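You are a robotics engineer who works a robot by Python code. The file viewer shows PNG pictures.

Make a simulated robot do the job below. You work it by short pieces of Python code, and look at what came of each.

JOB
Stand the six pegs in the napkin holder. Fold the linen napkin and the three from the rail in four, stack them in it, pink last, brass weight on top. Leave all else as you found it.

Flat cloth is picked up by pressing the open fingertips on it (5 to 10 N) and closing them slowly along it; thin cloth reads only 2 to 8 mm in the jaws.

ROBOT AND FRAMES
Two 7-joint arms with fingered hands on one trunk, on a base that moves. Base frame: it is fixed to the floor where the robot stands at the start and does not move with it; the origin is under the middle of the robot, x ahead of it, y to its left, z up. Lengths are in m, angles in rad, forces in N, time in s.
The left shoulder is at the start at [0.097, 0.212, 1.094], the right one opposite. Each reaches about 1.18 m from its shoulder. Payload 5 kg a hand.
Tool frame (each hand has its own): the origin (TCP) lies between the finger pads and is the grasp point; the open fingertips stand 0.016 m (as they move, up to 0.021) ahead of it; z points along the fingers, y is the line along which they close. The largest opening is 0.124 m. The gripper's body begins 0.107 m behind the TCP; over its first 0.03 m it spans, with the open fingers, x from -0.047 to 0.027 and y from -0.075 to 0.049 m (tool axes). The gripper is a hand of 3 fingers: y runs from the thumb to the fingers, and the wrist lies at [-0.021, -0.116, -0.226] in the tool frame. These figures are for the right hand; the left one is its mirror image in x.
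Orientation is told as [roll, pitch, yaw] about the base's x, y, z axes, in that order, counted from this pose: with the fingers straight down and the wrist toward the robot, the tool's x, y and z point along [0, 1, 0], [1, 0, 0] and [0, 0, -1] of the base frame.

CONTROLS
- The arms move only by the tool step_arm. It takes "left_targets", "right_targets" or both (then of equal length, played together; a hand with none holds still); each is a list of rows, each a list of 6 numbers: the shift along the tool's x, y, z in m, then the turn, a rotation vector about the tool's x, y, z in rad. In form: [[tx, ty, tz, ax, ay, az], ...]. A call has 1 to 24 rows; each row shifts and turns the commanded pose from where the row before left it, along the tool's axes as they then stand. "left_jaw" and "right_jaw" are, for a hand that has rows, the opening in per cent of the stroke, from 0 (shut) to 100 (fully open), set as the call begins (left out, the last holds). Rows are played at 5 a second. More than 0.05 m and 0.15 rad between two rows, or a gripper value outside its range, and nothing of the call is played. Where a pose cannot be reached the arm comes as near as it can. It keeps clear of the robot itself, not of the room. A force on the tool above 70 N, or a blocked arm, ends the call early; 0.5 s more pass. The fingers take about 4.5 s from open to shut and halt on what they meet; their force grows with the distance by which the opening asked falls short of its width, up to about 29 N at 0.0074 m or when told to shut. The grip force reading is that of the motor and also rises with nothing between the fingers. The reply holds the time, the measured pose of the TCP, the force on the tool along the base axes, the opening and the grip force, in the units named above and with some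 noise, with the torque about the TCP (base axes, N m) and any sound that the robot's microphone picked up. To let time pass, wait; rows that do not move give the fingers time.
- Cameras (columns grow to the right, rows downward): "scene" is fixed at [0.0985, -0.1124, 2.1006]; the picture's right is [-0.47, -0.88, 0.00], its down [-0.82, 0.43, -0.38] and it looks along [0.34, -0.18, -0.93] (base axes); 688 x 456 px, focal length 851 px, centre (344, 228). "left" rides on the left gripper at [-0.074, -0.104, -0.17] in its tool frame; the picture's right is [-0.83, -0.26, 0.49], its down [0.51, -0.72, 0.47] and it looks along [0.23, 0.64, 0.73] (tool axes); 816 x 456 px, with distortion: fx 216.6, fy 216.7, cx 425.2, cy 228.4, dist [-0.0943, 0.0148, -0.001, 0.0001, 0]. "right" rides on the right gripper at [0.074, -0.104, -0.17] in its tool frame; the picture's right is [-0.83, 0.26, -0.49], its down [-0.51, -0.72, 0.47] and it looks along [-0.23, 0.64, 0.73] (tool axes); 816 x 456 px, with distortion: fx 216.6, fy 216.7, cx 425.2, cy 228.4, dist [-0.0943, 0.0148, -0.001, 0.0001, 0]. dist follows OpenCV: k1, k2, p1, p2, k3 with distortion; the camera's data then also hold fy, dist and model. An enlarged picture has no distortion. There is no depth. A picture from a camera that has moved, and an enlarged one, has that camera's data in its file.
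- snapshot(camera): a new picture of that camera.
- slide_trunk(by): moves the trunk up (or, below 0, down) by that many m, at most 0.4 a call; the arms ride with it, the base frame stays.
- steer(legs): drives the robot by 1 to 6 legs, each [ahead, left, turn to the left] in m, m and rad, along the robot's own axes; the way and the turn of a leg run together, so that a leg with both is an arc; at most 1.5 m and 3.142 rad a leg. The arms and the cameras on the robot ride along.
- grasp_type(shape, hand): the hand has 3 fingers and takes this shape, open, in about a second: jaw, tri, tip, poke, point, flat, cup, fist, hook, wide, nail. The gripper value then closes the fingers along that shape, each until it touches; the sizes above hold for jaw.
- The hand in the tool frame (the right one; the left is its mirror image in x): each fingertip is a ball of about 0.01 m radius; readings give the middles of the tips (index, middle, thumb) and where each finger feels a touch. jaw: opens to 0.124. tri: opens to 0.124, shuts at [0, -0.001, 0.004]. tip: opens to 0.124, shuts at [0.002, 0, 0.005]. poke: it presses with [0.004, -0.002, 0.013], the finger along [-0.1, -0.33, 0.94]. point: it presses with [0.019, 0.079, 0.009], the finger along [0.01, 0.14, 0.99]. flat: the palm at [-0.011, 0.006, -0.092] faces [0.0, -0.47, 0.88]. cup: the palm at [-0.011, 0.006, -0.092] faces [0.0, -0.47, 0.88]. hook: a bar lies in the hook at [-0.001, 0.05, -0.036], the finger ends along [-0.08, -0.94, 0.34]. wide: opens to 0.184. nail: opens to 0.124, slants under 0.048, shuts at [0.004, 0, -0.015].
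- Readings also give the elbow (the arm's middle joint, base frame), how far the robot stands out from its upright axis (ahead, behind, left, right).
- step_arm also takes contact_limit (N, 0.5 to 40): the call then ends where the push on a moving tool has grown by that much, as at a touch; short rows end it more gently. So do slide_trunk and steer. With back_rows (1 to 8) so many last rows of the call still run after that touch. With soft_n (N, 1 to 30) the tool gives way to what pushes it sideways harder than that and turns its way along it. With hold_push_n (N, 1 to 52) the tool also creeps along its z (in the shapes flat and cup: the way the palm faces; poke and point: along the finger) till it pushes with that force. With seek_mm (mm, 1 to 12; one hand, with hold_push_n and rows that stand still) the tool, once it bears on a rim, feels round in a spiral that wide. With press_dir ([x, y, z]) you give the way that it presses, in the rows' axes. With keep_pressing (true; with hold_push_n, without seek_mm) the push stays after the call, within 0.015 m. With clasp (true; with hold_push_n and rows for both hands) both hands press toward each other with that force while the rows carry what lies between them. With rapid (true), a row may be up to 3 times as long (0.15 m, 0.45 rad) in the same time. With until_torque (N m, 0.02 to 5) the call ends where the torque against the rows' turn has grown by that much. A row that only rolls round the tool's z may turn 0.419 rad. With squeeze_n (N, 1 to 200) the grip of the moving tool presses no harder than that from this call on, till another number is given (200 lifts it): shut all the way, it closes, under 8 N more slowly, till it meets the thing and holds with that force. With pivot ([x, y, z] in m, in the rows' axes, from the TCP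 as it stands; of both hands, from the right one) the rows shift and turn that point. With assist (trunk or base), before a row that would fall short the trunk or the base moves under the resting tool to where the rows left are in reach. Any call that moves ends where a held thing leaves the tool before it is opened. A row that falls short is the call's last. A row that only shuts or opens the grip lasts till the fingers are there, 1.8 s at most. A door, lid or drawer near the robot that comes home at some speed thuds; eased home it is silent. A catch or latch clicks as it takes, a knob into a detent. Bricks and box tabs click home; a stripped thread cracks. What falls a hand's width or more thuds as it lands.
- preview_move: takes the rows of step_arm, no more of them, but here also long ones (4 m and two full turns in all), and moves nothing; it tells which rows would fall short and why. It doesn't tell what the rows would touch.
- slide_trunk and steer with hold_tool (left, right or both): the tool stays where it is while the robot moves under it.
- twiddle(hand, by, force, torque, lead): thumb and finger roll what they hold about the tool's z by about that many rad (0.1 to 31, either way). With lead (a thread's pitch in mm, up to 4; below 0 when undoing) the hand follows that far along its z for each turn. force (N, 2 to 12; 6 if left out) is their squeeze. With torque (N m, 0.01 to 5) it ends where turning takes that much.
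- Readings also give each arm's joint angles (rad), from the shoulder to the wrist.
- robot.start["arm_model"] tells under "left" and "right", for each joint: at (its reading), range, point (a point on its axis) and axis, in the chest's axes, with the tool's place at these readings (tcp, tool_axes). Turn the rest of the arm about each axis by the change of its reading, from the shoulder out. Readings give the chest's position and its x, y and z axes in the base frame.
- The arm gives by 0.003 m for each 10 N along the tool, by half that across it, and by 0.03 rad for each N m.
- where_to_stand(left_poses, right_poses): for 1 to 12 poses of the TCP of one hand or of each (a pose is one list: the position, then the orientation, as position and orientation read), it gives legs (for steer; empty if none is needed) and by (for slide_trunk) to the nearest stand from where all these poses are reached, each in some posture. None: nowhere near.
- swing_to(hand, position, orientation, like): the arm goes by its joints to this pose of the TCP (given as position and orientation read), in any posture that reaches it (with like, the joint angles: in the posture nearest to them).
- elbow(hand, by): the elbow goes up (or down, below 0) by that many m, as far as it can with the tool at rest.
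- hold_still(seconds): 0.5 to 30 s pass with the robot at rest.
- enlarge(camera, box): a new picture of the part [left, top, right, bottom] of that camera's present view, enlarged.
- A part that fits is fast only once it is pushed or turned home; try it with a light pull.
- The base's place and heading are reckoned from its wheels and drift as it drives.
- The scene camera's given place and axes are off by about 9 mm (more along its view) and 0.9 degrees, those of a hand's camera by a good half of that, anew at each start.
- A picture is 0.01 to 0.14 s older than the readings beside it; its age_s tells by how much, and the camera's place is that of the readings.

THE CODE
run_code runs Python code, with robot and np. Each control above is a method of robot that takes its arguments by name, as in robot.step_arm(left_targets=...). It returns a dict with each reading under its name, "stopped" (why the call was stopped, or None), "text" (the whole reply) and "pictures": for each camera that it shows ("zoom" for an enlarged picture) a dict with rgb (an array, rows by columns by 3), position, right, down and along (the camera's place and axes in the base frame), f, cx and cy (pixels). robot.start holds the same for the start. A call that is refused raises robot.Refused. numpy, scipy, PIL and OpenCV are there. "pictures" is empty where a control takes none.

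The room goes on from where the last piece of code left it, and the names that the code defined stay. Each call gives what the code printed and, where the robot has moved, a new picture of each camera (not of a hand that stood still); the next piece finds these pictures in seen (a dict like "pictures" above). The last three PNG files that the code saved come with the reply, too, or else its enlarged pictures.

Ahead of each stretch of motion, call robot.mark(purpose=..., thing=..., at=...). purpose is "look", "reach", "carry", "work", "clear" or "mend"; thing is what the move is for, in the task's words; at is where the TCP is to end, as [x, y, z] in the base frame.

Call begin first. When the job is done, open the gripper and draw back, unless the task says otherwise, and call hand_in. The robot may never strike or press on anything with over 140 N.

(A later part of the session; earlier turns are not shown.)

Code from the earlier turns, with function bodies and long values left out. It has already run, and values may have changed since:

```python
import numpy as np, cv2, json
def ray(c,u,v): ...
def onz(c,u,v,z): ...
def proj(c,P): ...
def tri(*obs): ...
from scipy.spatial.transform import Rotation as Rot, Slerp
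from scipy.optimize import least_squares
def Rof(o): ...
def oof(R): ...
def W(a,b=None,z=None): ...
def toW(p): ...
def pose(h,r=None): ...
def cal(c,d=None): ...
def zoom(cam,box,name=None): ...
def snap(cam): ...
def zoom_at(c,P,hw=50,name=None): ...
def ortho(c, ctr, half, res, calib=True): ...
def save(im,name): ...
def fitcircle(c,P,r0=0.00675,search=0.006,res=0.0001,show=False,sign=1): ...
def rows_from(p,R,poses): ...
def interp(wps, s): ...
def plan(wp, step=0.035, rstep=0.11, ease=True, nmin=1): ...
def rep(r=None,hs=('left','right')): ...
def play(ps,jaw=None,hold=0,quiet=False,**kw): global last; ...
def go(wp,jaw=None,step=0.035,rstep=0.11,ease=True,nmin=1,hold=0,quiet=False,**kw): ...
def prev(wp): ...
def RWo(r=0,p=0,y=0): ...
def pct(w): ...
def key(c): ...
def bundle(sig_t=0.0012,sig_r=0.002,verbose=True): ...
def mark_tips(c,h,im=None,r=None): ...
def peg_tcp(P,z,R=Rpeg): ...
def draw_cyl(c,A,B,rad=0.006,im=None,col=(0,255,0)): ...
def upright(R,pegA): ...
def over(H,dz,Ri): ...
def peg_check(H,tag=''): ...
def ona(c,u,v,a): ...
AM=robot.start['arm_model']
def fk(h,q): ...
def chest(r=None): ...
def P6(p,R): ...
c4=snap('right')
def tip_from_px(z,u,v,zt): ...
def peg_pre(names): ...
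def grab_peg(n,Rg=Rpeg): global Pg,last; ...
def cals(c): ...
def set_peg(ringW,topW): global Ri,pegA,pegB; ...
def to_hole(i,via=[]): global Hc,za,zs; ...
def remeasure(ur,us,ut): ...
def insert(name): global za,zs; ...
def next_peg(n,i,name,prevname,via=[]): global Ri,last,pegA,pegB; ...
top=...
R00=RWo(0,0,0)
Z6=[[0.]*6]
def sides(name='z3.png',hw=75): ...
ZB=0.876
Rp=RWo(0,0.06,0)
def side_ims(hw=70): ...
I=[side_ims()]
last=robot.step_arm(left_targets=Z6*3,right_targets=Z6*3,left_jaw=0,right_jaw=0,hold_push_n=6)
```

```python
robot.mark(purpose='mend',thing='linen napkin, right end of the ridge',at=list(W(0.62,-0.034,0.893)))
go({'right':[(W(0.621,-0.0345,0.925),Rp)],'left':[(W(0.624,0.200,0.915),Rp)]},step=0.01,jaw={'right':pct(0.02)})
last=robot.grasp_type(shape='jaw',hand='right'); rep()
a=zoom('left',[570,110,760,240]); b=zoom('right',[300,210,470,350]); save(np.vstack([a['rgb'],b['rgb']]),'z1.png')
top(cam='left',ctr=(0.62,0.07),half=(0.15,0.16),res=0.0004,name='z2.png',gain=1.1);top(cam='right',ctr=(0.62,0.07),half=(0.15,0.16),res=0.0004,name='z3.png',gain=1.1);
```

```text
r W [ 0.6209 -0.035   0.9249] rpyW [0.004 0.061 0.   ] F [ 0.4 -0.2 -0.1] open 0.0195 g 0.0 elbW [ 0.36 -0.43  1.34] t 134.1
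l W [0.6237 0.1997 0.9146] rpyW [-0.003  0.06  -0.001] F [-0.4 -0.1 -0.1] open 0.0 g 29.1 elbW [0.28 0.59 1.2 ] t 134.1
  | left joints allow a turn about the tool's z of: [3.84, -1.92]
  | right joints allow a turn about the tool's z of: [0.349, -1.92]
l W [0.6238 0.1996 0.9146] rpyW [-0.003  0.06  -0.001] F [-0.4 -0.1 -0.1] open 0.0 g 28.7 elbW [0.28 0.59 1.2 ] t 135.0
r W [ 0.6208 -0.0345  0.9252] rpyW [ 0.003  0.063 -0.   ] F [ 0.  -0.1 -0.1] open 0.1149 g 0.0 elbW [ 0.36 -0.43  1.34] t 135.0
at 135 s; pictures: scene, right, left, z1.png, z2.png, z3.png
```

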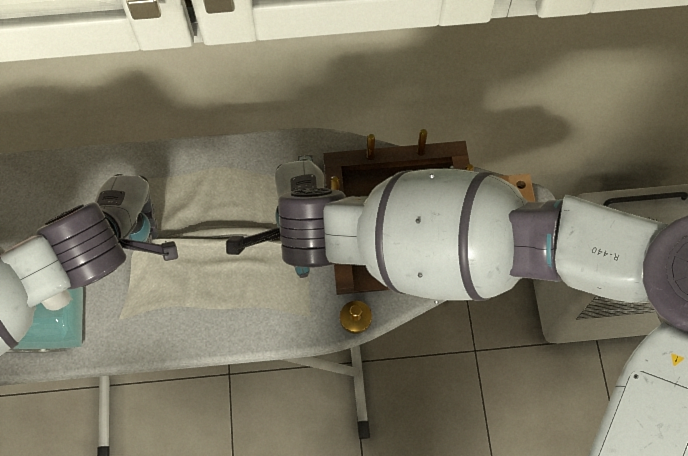

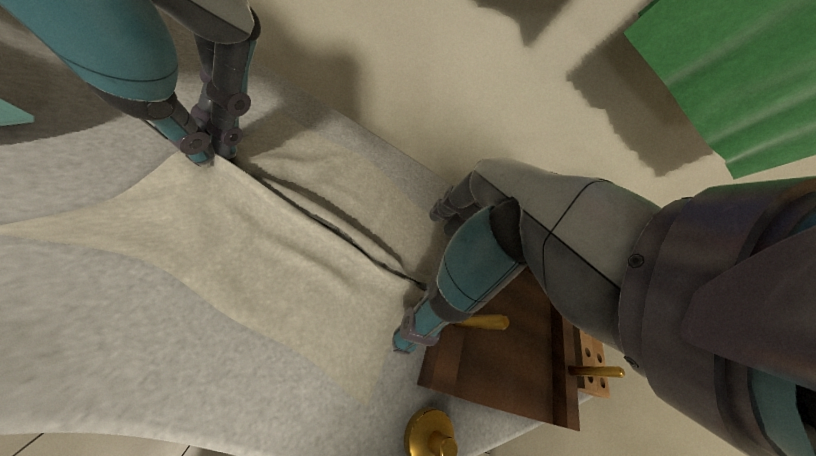

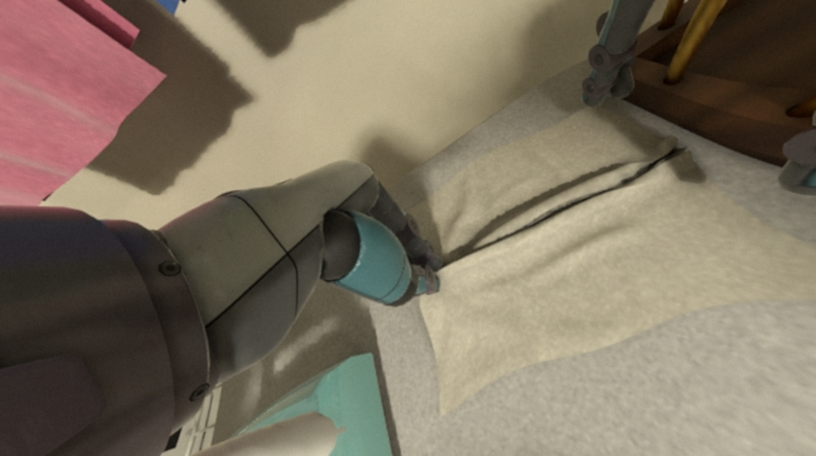

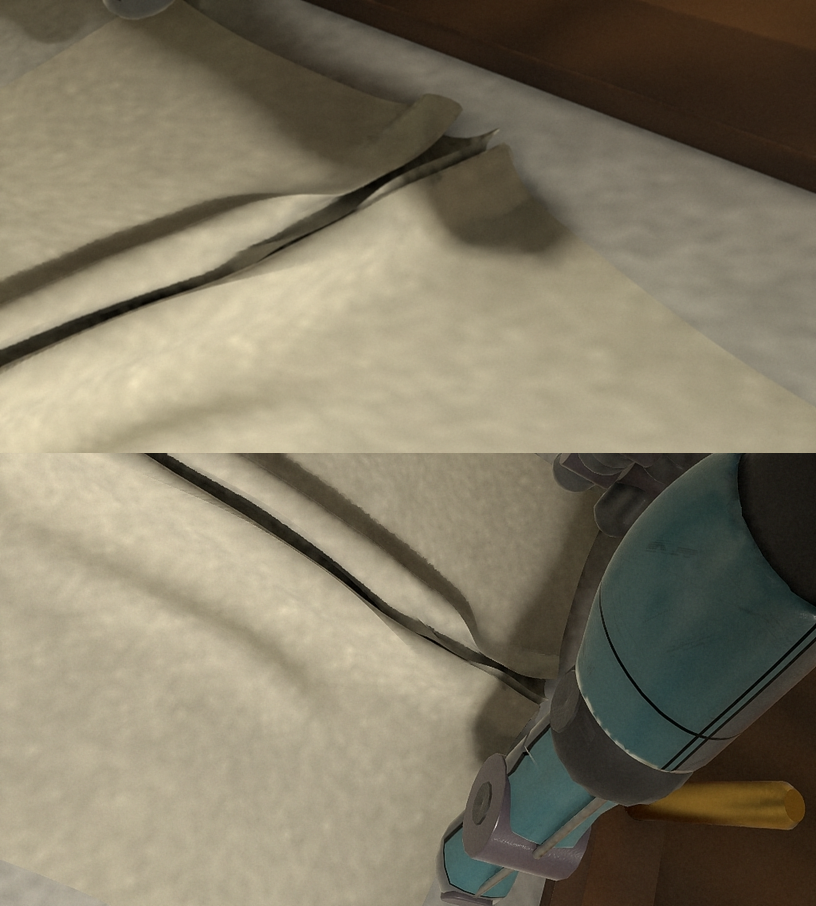

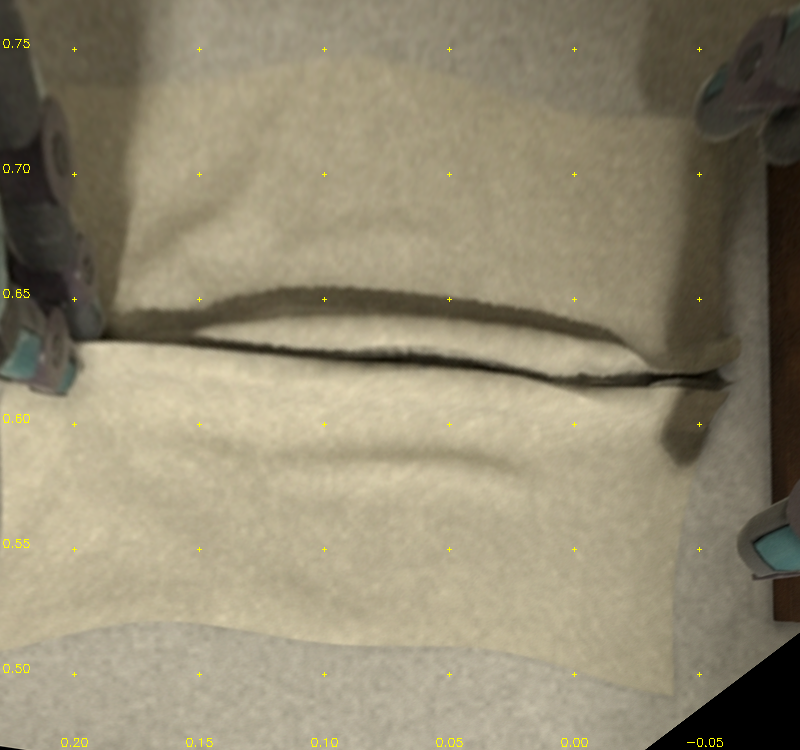

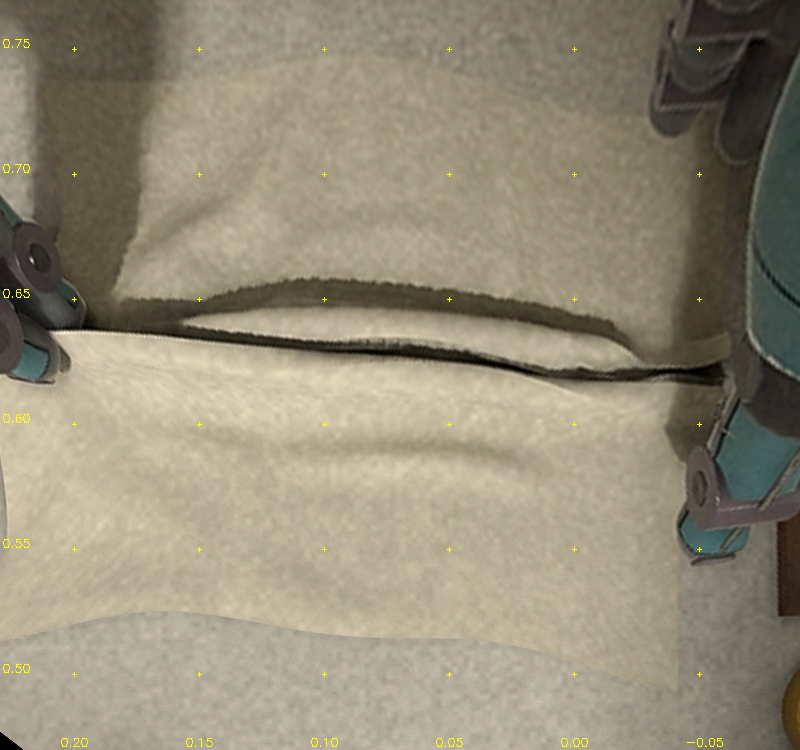

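```python
Rp=RWo(0,0.025,0)
go({'right':[(W(0.609,-0.033,0.92),Rp)]},jaw={'right':pct(0.032)},nmin=15,ease=False,quiet=True)
go({'right':[(W(0.609,-0.033,0.896),Rp)]},step=0.008,contact_limit=5,quiet=True)
last=robot.step_arm(right_targets=Z6*3,hold_push_n=6); rep(hs=['right'])
def rview(): 
    return zoom('left',[560,80,790,220])['rgb']
I=[rview()]
last=robot.step_arm(right_targets=Z6*3,right_jaw=pct(0.075),hold_push_n=6); rep(hs=['right']); I.append(rview())
save(np.vstack(I),'z1.png')
top(cam='left',ctr=(0.62,0.07),half=(0.17,0.16),res=0.0004,name='z2.png',gain=1.1);
```

```text
r W [ 0.6092 -0.0326  0.8915] rpyW [ 0.002  0.023 -0.003] F [ 0.  -1.1  5.7] open 0.0323 g 0.1 elbW [ 0.36 -0.42  1.32] t 140.9
  | right_touch: [[0.0126, 0.0255, 0.0164], -, -]
  | right joints allow a turn about the tool's z of: [0.349, -0.698]
r W [ 0.6097 -0.0324  0.892 ] rpyW [-0.003  0.014  0.   ] F [2.5 0.3 5.4] open 0.0752 g 0.0 elbW [ 0.36 -0.42  1.32] t 143.6
  | right joints allow a turn about the tool's z of: [0.349, -0.698]
at 144 s; pictures: scene, right, z1.png, z2.png
```

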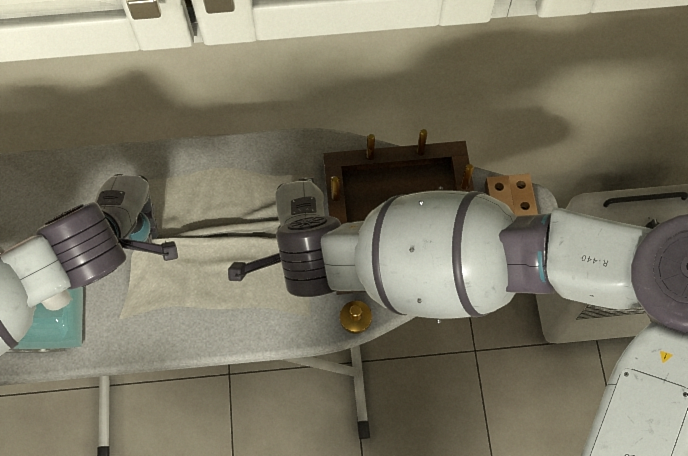

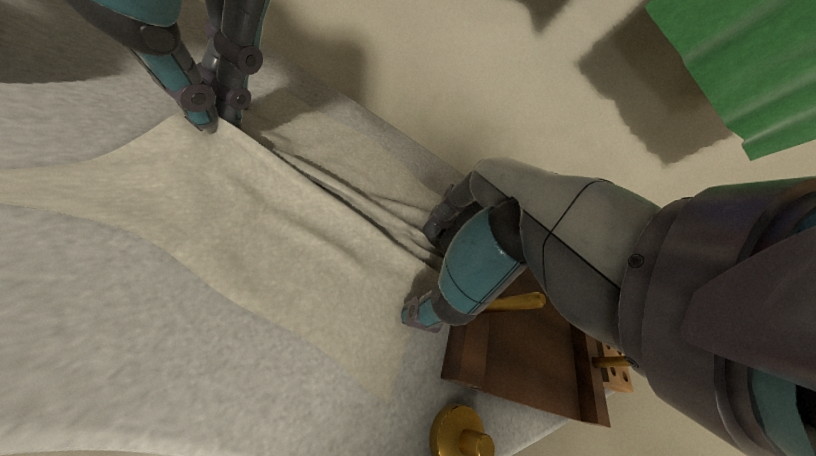

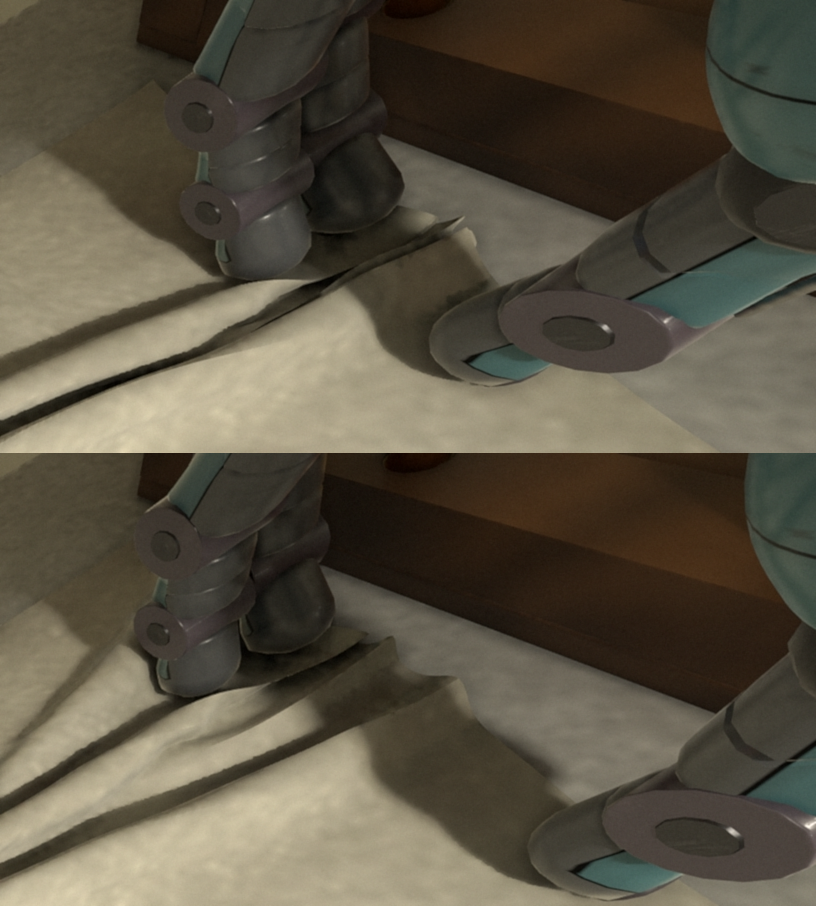

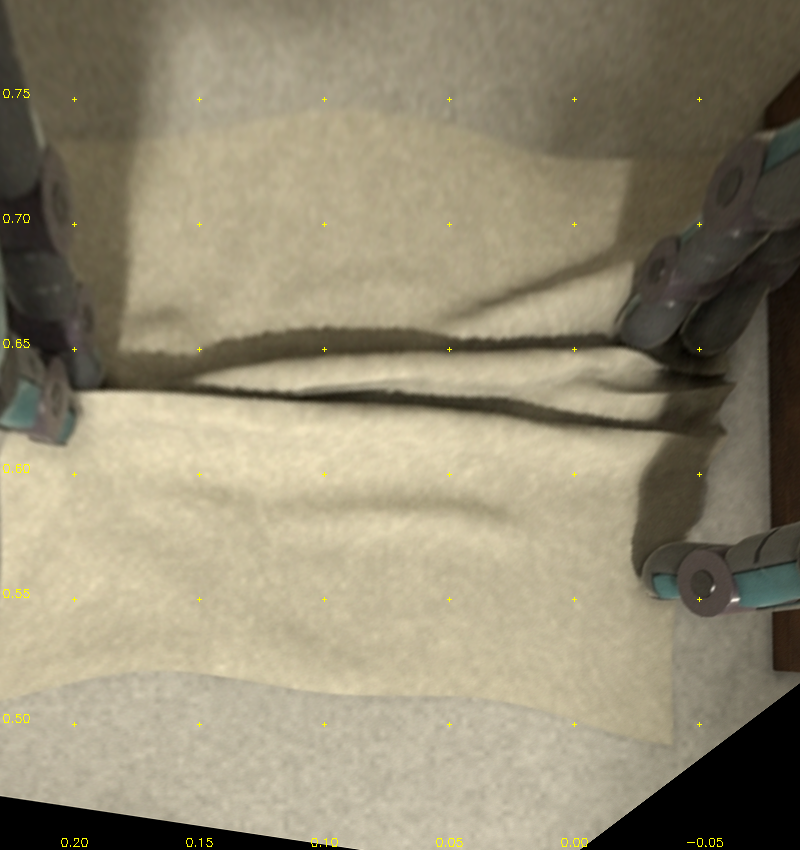

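```python
def cop(h):
    F=toW(last[h+'_contact_force']); T=toW(last[h+'_ft_torque']); return F,T
print(cop('right'),last['right_fingertips'])
Rq=RWo(0,-0.012,0)
p,_=pose('right')
go({'right':[(p+[0,0,-0.0015],Rq)]},nmin=2,ease=False); print(cop('right'),last.get('right_touch'))
p,_=pose('right')
go({'right':[(p+W(-0.015,0,0),Rq)]},nmin=6,ease=False,jaw={'right':pct(0.105)}); print(cop('right'),last.get('right_touch'),last['right_fingertips'])
I=[rview()]
p,_=pose('right')
go({'right':[(p+W(0,0,0.02),Rq)]},step=0.008)
I.append(rview()); save(np.vstack(I),'z1.png')
top(cam='left',ctr=(0.62,0.07),half=(0.17,0.16),res=0.0004,name='z2.png',gain=1.1);
top(cam='right',ctr=(0.62,0.07),half=(0.17,0.16),res=0.0004,name='z3.png',gain=1.1);
```

```text
(array([2.4823, 0.2973, 5.4   ]), array([-0.0951, -0.3123,  0.07  ])) [[0.0078, 0.047, 0.0046], [-0.0165, 0.0453, 0.005], [-0.0004, -0.0487, 0.0046]]
r W [ 0.6088 -0.0327  0.8911] rpyW [-0.003  0.002 -0.002] F [ 0.5 -0.4  7. ] open 0.0745 g 0.1 elbW [ 0.36 -0.42  1.32] t 144.6
  | right_touch: [-, -, [0.0048, -0.0544, 0.0165]]
  | right joints allow a turn about the tool's z of: [0.349, -0.698]
(array([ 0.5113, -0.4343,  7.    ]), array([-0.0483,  0.1642, -0.02  ])) [None, None, [0.0048, -0.0544, 0.0165]]
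r W [ 0.5917 -0.0322  0.8926] rpyW [0.005 0.003 0.005] F [-2.3 -0.5  9.6] open 0.0848 g 7.1 elbW [ 0.36 -0.43  1.32] t 146.2
  | right_touch: [-, -, [0.0049, -0.0497, 0.0165]]
  | right joints allow a turn about the tool's z of: [0.349, -0.873]
(array([-2.2726, -0.5341,  9.6   ]), array([0.0494, 0.445 , 0.02  ])) [None, None, [0.0049, -0.0497, 0.0165]] [[0.0083, 0.0427, 0.007], [-0.0146, 0.052, 0.0051], [0.0001, -0.0429, 0.0049]]
STOPPED: stopped in row 4 (right hand): the held thing left the tool; the commanded pose is now the measured one
r W [ 0.5933 -0.0331  0.9072] rpyW [ 0.003 -0.03  -0.006] F [ 0.2  0.1 -0.2] open 0.0853 g 0.1 elbW [ 0.36 -0.43  1.33] t 147.6
  | right joints allow a turn about the tool's z of: [0.524, -0.873]
  | stopped in row 4 (right hand): the held thing left the tool; the commanded pose is now the measured one
at 148 s; pictures: scene, right, z1.png, z2.png, z3.png
```

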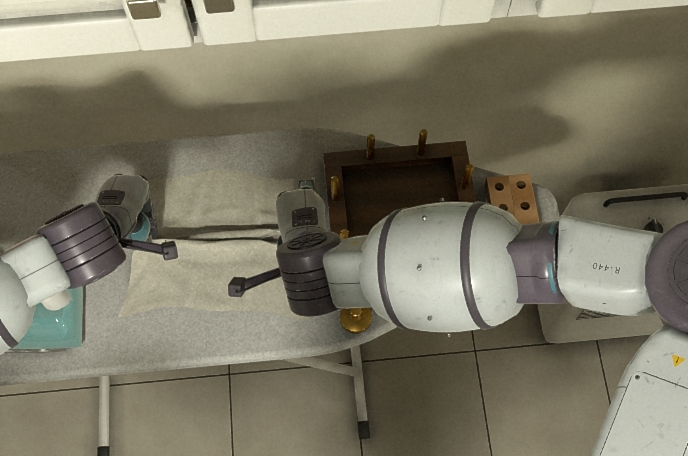

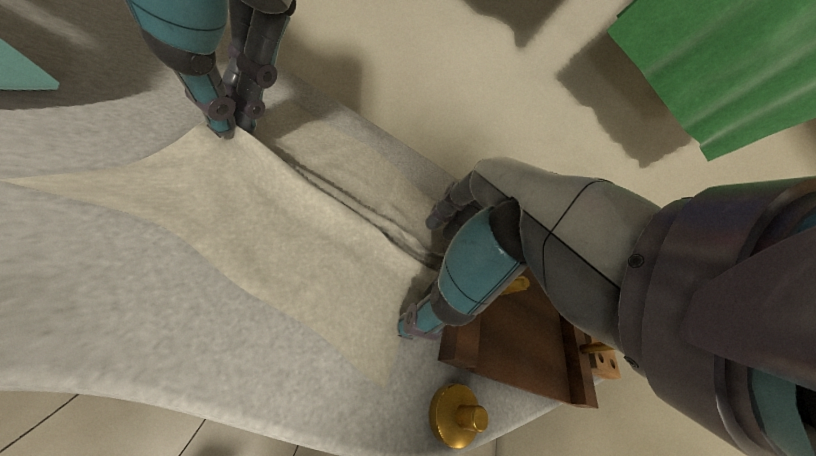

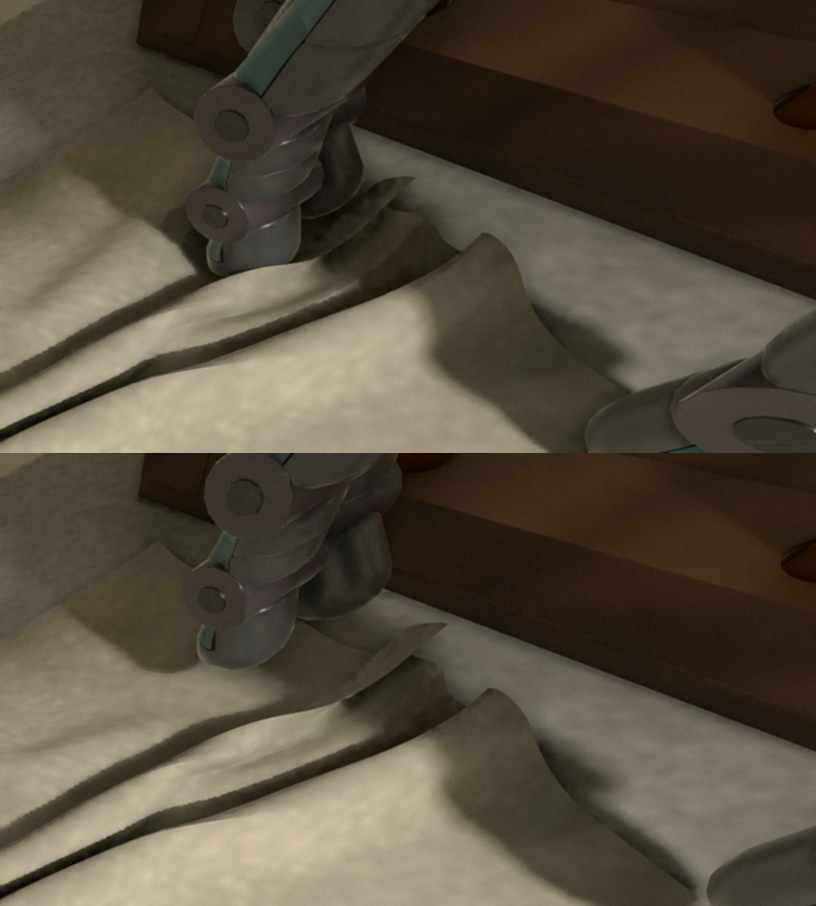

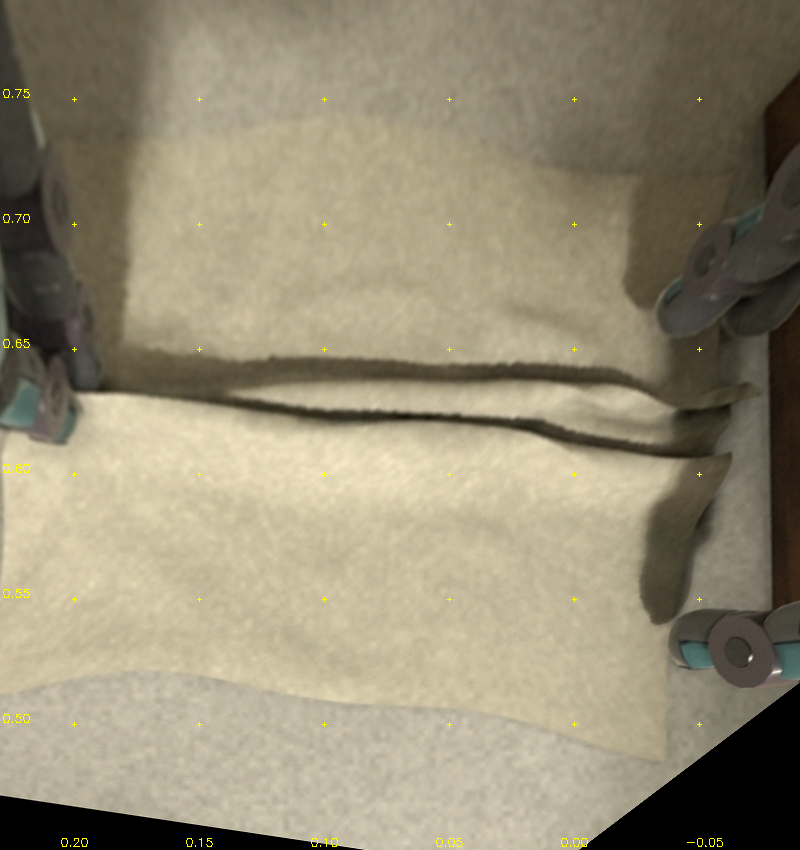

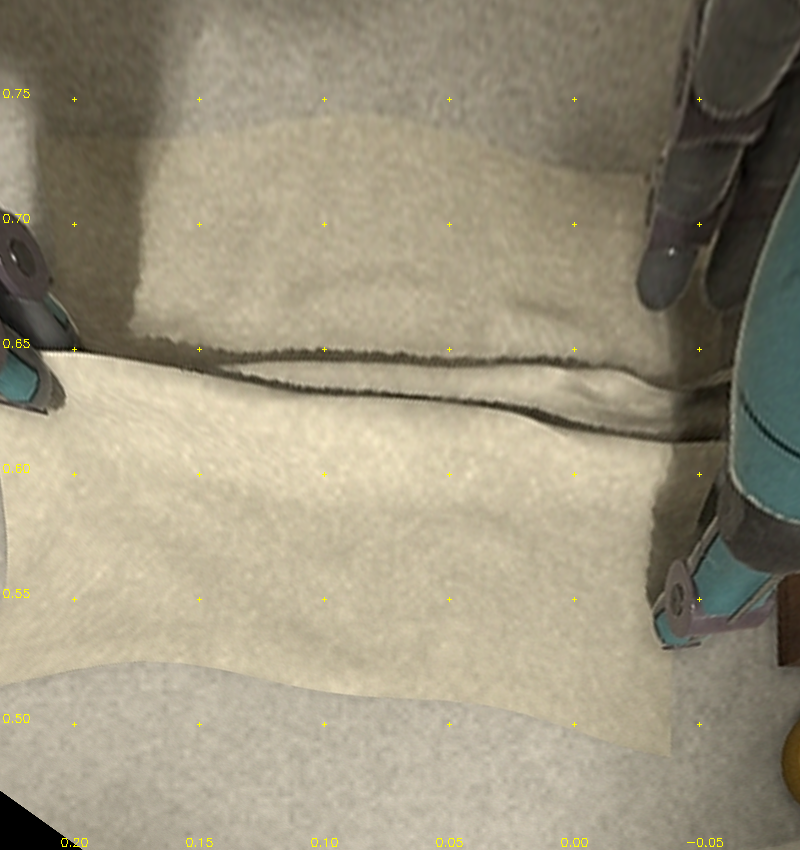

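```python
def tcp_for(contactW,R,off): return W(contactW)-R@np.array(off)
Rb=RWo(0,0.25,0); fo=(0.0,0.025,0.016)
go({'right':[(W(0.64,-0.03,0.925),RWo(0,0.1,0)),(tcp_for([0.708,-0.03,ZB+0.02],Rb,fo),Rb),(tcp_for([0.708,-0.03,ZB+0.005],Rb,fo),Rb)]},jaw={'right':pct(0.03)},step=0.012,rstep=0.04)
go({'right':[(tcp_for([0.708,-0.03,ZB-0.004],Rb,fo),Rb)]},step=0.002,contact_limit=2,ease=False)
p,R=pose('right'); 
last=robot.step_arm(right_targets=[[*map(float,R.T@W(0.006,0,0)),0,0,0]]*9); rep(hs=['right']); print(cop('right'))
I=[zoom('left',[500,50,790,220])['rgb']]
p,R=pose('right')
go({'right':[(p+[0,0,0.025],Rb)]},step=0.012)
I.append(zoom('left',[500,50,790,220])['rgb']); save(np.vstack(I),'z1.png')
top(cam='left',ctr=(0.62,0.07),half=(0.17,0.16),res=0.0004,name='z2.png',gain=1.1);
top(ctr=(0.62,0.07),half=(0.17,0.16),res=0.0004,name='z3.png',gain=1.1);
```

```text
r W [ 0.6809 -0.0306  0.919 ] rpyW [0.002 0.23  0.001] F [-0.1 -0.1  0. ] open 0.0313 g 0.1 elbW [ 0.37 -0.42  1.2 ] t 150.3
  | right hand out of reach, approached as far as the arm can: row 9 (row 9: joint 1, 2 at its end (1 is at the shoulder); short by 0.005 m and 0.017 rad)
  | right joints allow a turn about the tool's z of: [0.0, -1.222]
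r W [ 0.6834 -0.0343  0.8998] rpyW [0.002 0.237 0.003] F [-0.1 -0.  -0.3] open 0.0313 g 0.0 elbW [ 0.37 -0.42  1.2 ] t 153.6
  | right joints allow a turn about the tool's z of: [0.0, -1.222]
r W [ 0.6832 -0.0343  0.9   ] rpyW [0.002 0.237 0.003] F [-0.1 -0.1 -0.3] open 0.0313 g 0.0 elbW [ 0.37 -0.42  1.2 ] t 153.8
  | right hand out of reach, approached as far as the arm can: row 1 (row 1: joint 1, 2 at its end (1 is at the shoulder); short by 0.007 m and 0.0 rad)
  | right joints allow a turn about the tool's z of: [0.0, -1.222]
(array([-0.0528, -0.1312, -0.3   ]), array([ 0.0249, -0.0329,  0.01  ]))
r W [ 0.6835 -0.0346  0.9249] rpyW [0.006 0.255 0.002] F [-0.  -0.2 -0.2] open 0.0313 g 0.1 elbW [ 0.37 -0.42  1.22] t 154.9
  | right joints allow a turn about the tool's z of: [0.0, -1.222]
at 155 s; pictures: scene, right, z1.png, z2.png, z3.png
```

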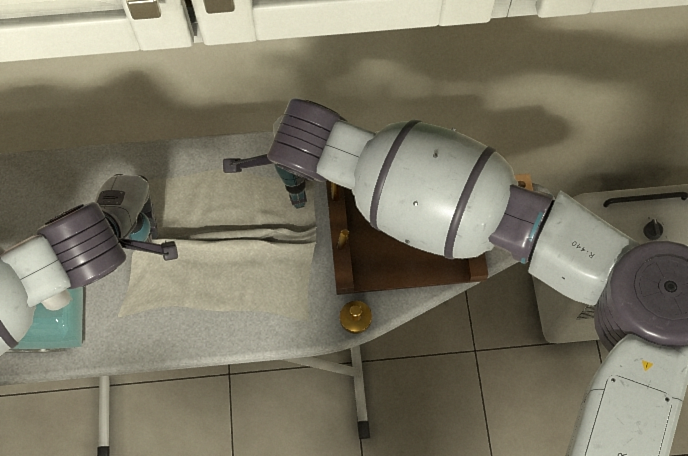

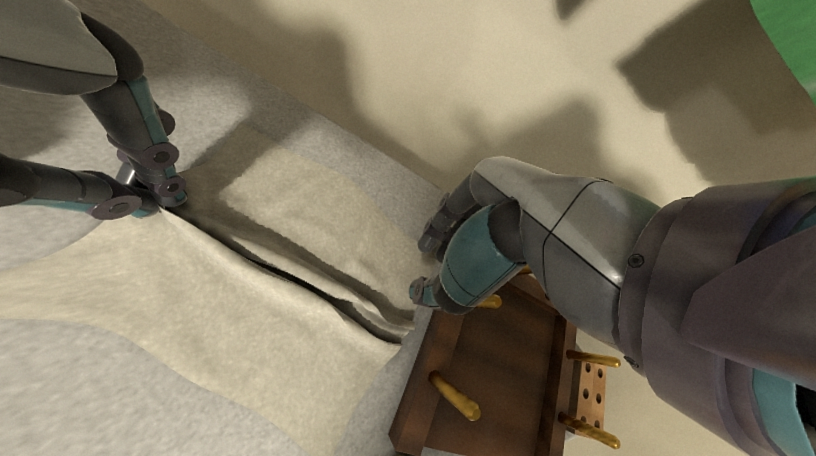

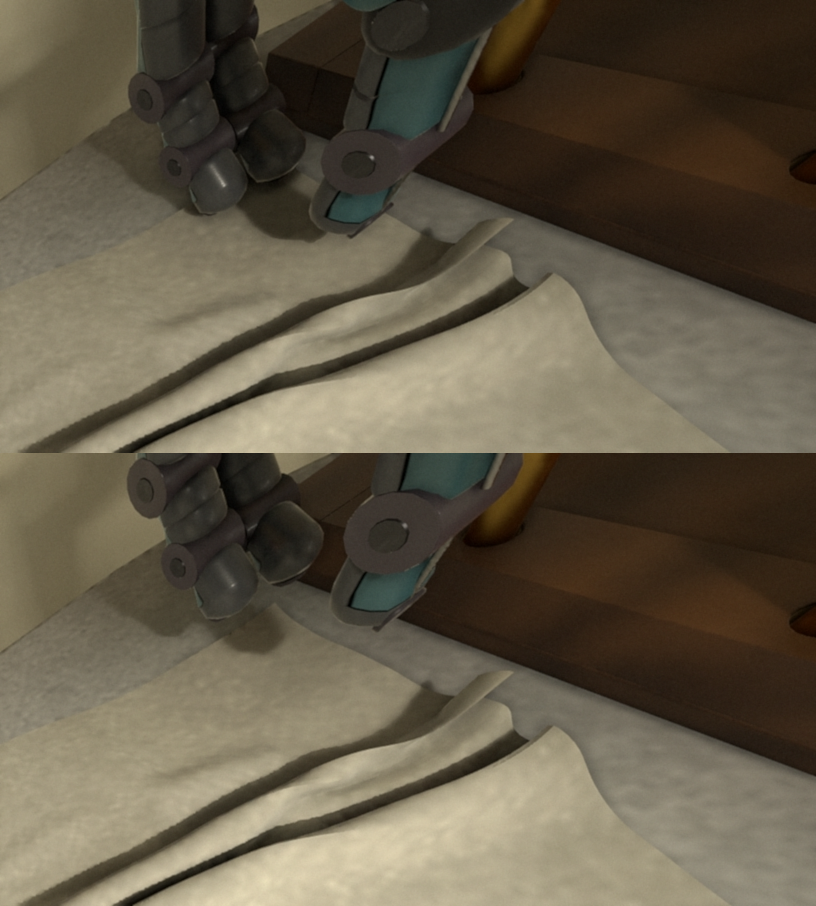

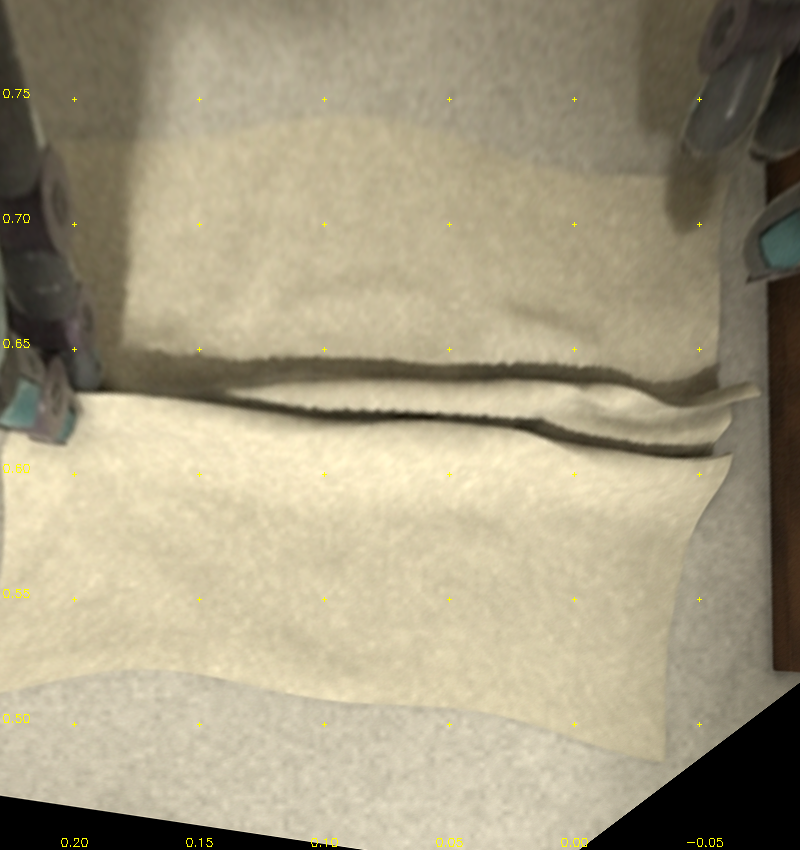

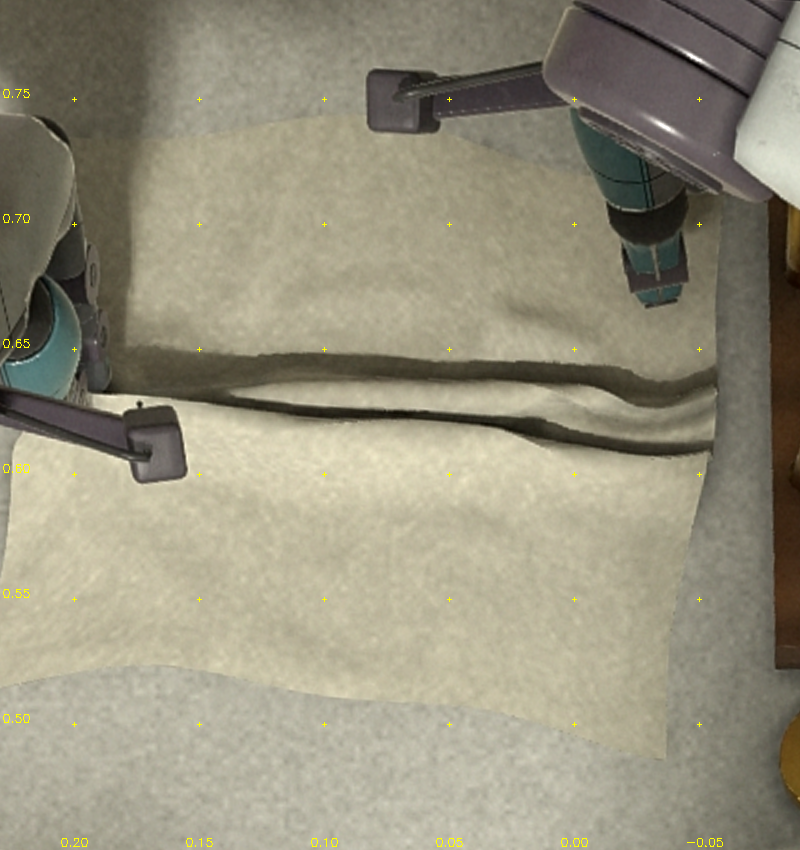

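```python
print(last['right_joint angles'],last['left_joint angles'])
def fkW(h,q):
    cp,cR=chest(); p,R,pts,ax=fk(h,q); return cp+cR@p,cR@R,cp+pts@cR.T
def ik(h,p,R,q0,elb=None,w=0.02):
    lo,hi=np.array(AM[h]['range']).T
    def f(q):
        a,B,pts=fkW(h,q); r=[a-p,0.3*Rot.from_matrix(B@R.T).as_rotvec(),0.001*(q-q0)]
        if elb is not None: r.append([w*(pts[3,2]-elb)])
        return np.concatenate(r)
    s=least_squares(f,np.clip(q0,lo+1e-3,hi-1e-3),bounds=(lo,hi)); return s.x,np.linalg.norm(s.fun[:6])
q=np.array(last['right_joint angles'])
for P,ez in [((0.60,-0.2,1.02),1.3),((0.5,-0.35,1.03),1.28),((0.45,-0.4,1.03),1.25),((0.42,-0.45,1.03),1.22),((0.40,-0.5,1.03),1.22)]:
    q,e=ik('right',W(*P),R00,q,ez); q2,e2=ik('right',W(*P),R00,q+[np.pi,np.pi-2*q[1],-np.pi if q[2]>0 else np.pi,0,0,0,0],ez-0.06)
    print(P,q.round(2),round(e,4),toW(fkW('right',q)[2][3]).round(2),'|',q2.round(2),round(e2,4),toW(fkW('right',q2)[2][3]).round(2))
    dev=[toW(fkW('right',q+(q2-q)*t)[0])-P for t in np.linspace(0,1,21)]; print('   dev',np.min(dev,0).round(2),np.max(dev,0).round(2))
qn=np.array([2.1,0.9,-1.5,1.9,1.0,-1.5,1.4])
for P in [(0.62,-0.035,0.895),(0.73,-0.035,0.895),(0.845,0.3,1.27),(0.555,-0.24,0.91)]:
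    for ez in (1.05,1.2):
        q2,e=ik('right',W(*P),R00 if P[2]<1.2 else RWo(0,-0.9,0),qn,ez); print(P,q2.round(2),round(e,4),toW(fkW('right',q2)[2][3]).round(2))
```

```text
[-1.129, 2.562, 1.491, 1.614, 1.187, -1.278, 1.107] [1.93, 0.895, -1.618, 1.957, 0.906, -1.213, 1.197]
(0.6, -0.2, 1.02) [-0.84  2.11  1.29  2.07  1.05 -1.15  1.19] 0.0 [ 0.22 -0.58  1.29] | [ 2.09  1.05 -1.6   2.07  1.02 -1.25  1.12] 0.0 [ 0.23 -0.58  1.25]
   dev [-0.09 -0.32 -0.05] [0.   0.   0.05]
(0.5, -0.35, 1.03) [-0.61  1.7   1.11  2.23  1.13 -1.1   0.9 ] 0.0 [ 0.04 -0.65  1.26] | [ 2.25  1.45 -1.73  2.23  1.13 -1.14  0.88] 0.0 [ 0.04 -0.66  1.25]
   dev [-0.02 -0.06 -0.01] [0. 0. 0.]
(0.45, -0.4, 1.03) [-0.72  1.51  1.26  2.29  1.17 -1.13  0.75] 0.0 [-0.04 -0.66  1.23] | [ 2.65  1.63 -2.1   2.29  1.17 -1.14  0.74] 0.0 [-0.04 -0.66  1.22]
   dev [-0. -0. -0.] [0.01 0.02 0.01]
(0.42, -0.45, 1.03) [-0.81  1.39  1.37  2.28  1.24 -1.11  0.59] 0.0 [-0.09 -0.66  1.21] | [ 2.74  1.79 -2.12  2.28  1.22 -1.2   0.56] 0.0 [-0.09 -0.66  1.18]
   dev [-0.   -0.01 -0.  ] [0.04 0.08 0.03]
(0.4, -0.5, 1.03) [-0.91  1.3   1.47  2.23  1.31 -1.07  0.45] 0.0 [-0.14 -0.66  1.22] | [ 2.58  1.86 -1.95  2.23  1.28 -1.17  0.42] 0.0 [-0.13 -0.65  1.17]
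   dev [-0.   -0.01 -0.01] [0.07 0.12 0.05]
(0.62, -0.035, 0.895) [ 1.56  0.66 -1.22  1.95  0.63 -1.49  1.17] 0.0 [ 0.31 -0.45  1.06]
(0.62, -0.035, 0.895) [ 1.97  0.69 -1.72  1.95  0.78 -1.26  1.43] 0.0 [ 0.34 -0.46  1.2 ]
(0.73, -0.035, 0.895) [ 1.59  0.54 -1.17  1.64  0.65 -1.37  0.99] 0.0 [ 0.34 -0.4   1.06]
(0.73, -0.035, 0.895) [ 1.97  0.58 -1.7   1.64  0.87 -1.13  1.26] 0.0 [ 0.37 -0.42  1.2 ]
(0.845, 0.3, 1.27) [ 1.68 -0.25 -0.78  1.22 -0.46 -1.17  0.9 ] 0.0 [ 0.39 -0.04  1.09]
(0.845, 0.3, 1.27) [ 1.98 -0.07 -1.27  1.22 -0.07 -1.27  1.29] 0.0 [ 0.43 -0.12  1.21]
(0.555, -0.24, 0.91) [ 1.24  1.06 -0.85  2.15  0.74 -1.36  0.93] 0.0 [ 0.15 -0.59  1.07]
(0.555, -0.24, 0.91) [ 1.9   1.16 -1.63  2.15  0.81 -1.13  1.18] 0.0 [ 0.17 -0.61  1.2 ]
at 155 s; pictures: none, as the robot has not moved
```

```python
robot.mark(purpose='mend',thing='right arm posture, for the linen napkin',at=list(W(0.51,-0.34,1.05)))
go({'right':[(W(0.66,-0.035,1.02),RWo(0,0.1,0)),(W(0.6,-0.15,1.05),R00),(W(0.51,-0.34,1.05),R00)]},step=0.04); print(last['right_joint angles'])
q=np.array(last['right_joint angles'])
q2,e=ik('right',W(0.52,-0.32,1.05),R00,np.array([2.1,1.4,-1.6,2.2,1.1,-1.15,0.9]),1.2); print(q2,e)
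dev=[toW(fkW('right',q+(q2-q)*t)[0]) for t in np.linspace(0,1,21)]; print('   range',np.min(dev,0).round(2),np.max(dev,0).round(2))
el=[toW(fkW('right',q+(q2-q)*t)[2][3]) for t in np.linspace(0,1,21)]; print('   elbow',np.min(el,0).round(2),np.max(el,0).round(2))
```

```text
r W [ 0.5089 -0.3393  1.0498] rpyW [ 0.005 -0.003  0.004] F [-0.2  0.1 -0.2] open 0.0313 g 0.0 elbW [ 0.06 -0.65  1.27] t 158.0
  | right joints allow a turn about the tool's z of: [2.094, -3.665]
[-0.705, 1.724, 1.25, 2.222, 1.164, -1.141, 0.901]
[ 1.8235  1.3599 -1.2249  2.2126  1.1166 -1.2725  0.89  ] 2.2427588408112836e-06
   range [ 0.48 -0.42  1.03] [ 0.52 -0.32  1.06]
   elbow [-0.01 -0.66  1.2 ] [ 0.09 -0.65  1.27]
at 158 s; pictures: scene, right
```

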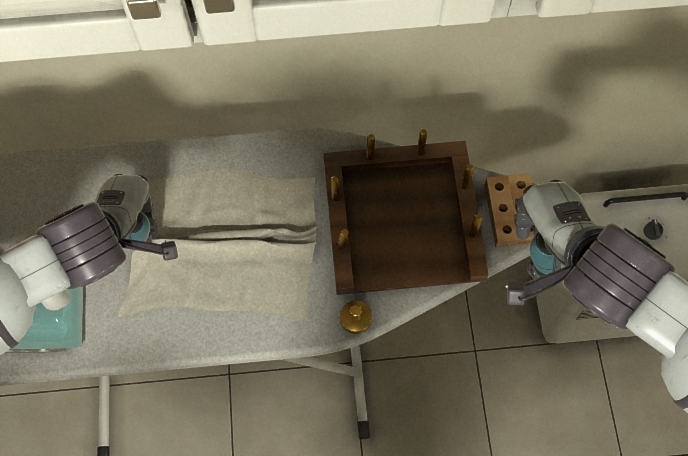

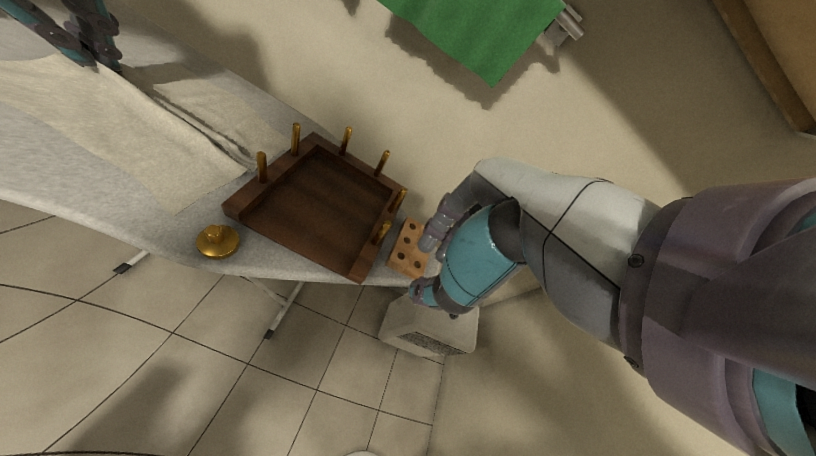

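```python
last=robot.swing_to(hand='right',position=list(map(float,W(0.52,-0.32,1.05))),orientation=list(map(float,oof(R00))),like=list(map(float,q2))); rep(hs=['right']); print(last['right_joint angles'])
wp={'right':[(W(0.62,-0.12,1.03),RWo(0,0.12,0)),(W(0.68,-0.028,0.99),Rb),(tcp_for([0.708,-0.028,ZB+0.006],Rb,fo),Rb)]}
r=prev({'right':wp['right']+[(tcp_for([0.765,-0.028,ZB],Rb,fo),Rb)]})
if 'short' not in r['text'] and last['right_joint angles'][0]>0.8:
    robot.mark(purpose='mend',thing='linen napkin, pull out the pleats',at=list(W(0.74,-0.028,0.897)))
    go(wp,step=0.035); print(last['right_joint angles'])
    go({'right':[(tcp_for([0.708,-0.028,ZB-0.004],Rb,fo),Rb)]},step=0.002,contact_limit=2,ease=False)
    p,R=pose('right'); 
    last=robot.step_arm(right_targets=[[*map(float,R.T@W(0.006,0,0)),0,0,0]]*9); rep(hs=['right']); print(cop('right'))
    I=[zoom('left',[500,50,790,220])['rgb']]
    p,R=pose('right')
    go({'right':[(p+[0,0,0.02],Rb)]},step=0.012)
    I.append(zoom('left',[500,50,790,220])['rgb']); save(np.vstack(I),'z1.png')
    top(cam='left',ctr=(0.62,0.07),half=(0.17,0.16),res=0.0004,name='z2.png',gain=1.1);
    top(ctr=(0.62,0.07),half=(0.17,0.16),res=0.0004,name='z3.png',gain=1.1);
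```

```text
STOPPED: stopped (right hand): the arm was blocked (forearm on something outside); the commanded pose is now the measured one
r W [ 0.4805 -0.4224  1.0511] rpyW [ 0.002 -0.005 -0.17 ] F [-0.2  0.  -0.5] open 0.0313 g 0.1 elbW [-0.01 -0.66  1.24] t 162.8
  | the right forearm leant on something, up to 64 N
  | hardest press of base, trunk or arm so far: 62 N
  | stops so far: 1
  | stopped (right hand): the arm was blocked (forearm on something outside); the commanded pose is now the measured one
[0.021, 1.574, 0.553, 2.217, 1.14, -1.208, 0.894]
right hand would fall short: row 3, 4 (row 3: joint 1, 2 at its end (1 is at the shoulder); short by 0.076 m and 0.0 rad; another posture of the arm reaches the last pose; with assist the robot looks for a place from which the rows are in reach)
right fingertips at the last pose, as now bent (base frame): [[0.699, -0.321, 0.885], [0.69, -0.343, 0.885], [0.651, -0.31, 0.9]]
at 163 s; hardest press of base, trunk or arm so far: 62 N; pictures: scene, right
```

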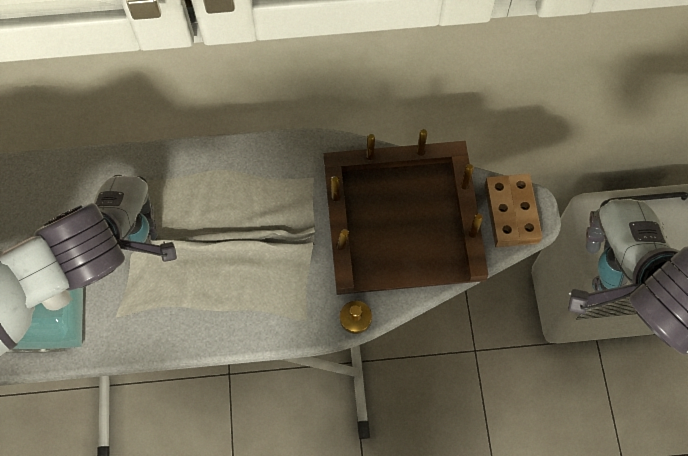

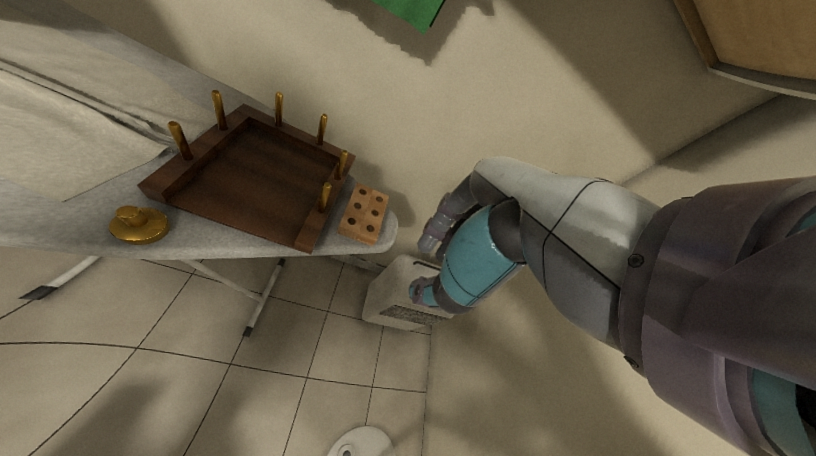

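```python
cr=snap('right'); cl=snap('left')
def onzW(c,u,v,z): return toW(onz(cal(c),u,v,z))
for uv in [(430,345),(427,400),(423,452)]: print('side wall foot',onzW(cr,*uv,0))
for uv in [(620,180),(700,138),(770,98)]: print('corner',ona(cr,*uv,0.94))
print('cab corner',ona(cr,708,68,0.94))
zoom('right',[280,250,600,456],'z1.png'); zoom('right',[560,0,816,220],'z2.png')
save(c4['rgb'],'z3.png')
for uv in [(0,133),(128,142),(208,145)]: print('washer foot',onzW(c4,*uv,0))
print(last['text'])
```

```text
side wall foot [ 0.5824 -1.0389  0.    ]
side wall foot [ 0.3046 -1.0529  0.    ]
side wall foot [ 0.0808 -1.0581  0.    ]
corner [ 0.94   -1.0085  1.1432]
corner [ 0.94   -1.0277  1.336 ]
corner [ 0.94   -1.0199  1.4367]
cab corner [ 0.94   -0.8431  1.3928]
washer foot [-0.1136  1.056   0.    ]
washer foot [0.1086 1.1097 0.    ]
washer foot [0.4041 1.1496 0.    ]
clock: 162.8
left_position: [0.6516, -0.0608, 0.9143]
left_orientation: [-0.003, 0.06, -0.405]
left_contact_force: [-0.1, 0.3, 0.2]
left_ft_torque: [-0.03, -0.01, -0.02]
left_opening: 0.0
left_gripper_force: 29.2
left_shape: jaw
left_fingertips: [[-0.0098, 0.0049, 0.0062], [0.0147, 0.0011, 0.0054], [-0.0007, -0.0098, 0.0048]]
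left_joint angles: [1.929, 0.894, -1.614, 1.957, 0.904, -1.215, 1.197]
left_elbow: [0.4887, 0.4311, 1.194]
right_position: [0.2764, -0.577, 1.0511]
right_orientation: [0.002, -0.005, -0.573]
right_contact_force: [-0.2, 0.1, -0.5]
right_ft_torque: [-0.05, -0.06, 0.0]
right_opening: 0.0313
right_gripper_force: 0.1
right_shape: jaw
right_fingertips: [[0.0081, 0.0253, 0.0053], [-0.0146, 0.0255, 0.0049], [0.0, -0.0261, 0.0035]]
right_joint angles: [0.021, 1.574, 0.553, 2.217, 1.14, -1.208, 0.894]
right_elbow: [-0.2691, -0.6071, 1.24]
the right forearm leant on something, up to 64 N
trunk travel left (down, up): [-0.43, 0.133]
robot x, y, heading: [-0.0967, 0.0694, -0.414]
stands out: [0.8, 0.26, 0.64, 0.77]
chest position: [-0.0478, 0.0515, 1.2448]
chest axes: [[0.8159, -0.3499, -0.4603], [0.3933, 0.9194, -0.0017], [0.4238, -0.1796, 0.8878]]
hardest press of base, trunk or arm so far: 62 N
stops so far: 1
stopped (right hand): the arm was blocked (forearm on something outside); the commanded pose is now the measured one
at 163 s; hardest press of base, trunk or arm so far: 62 N; pictures: z1.png, z2.png, z3.png
```

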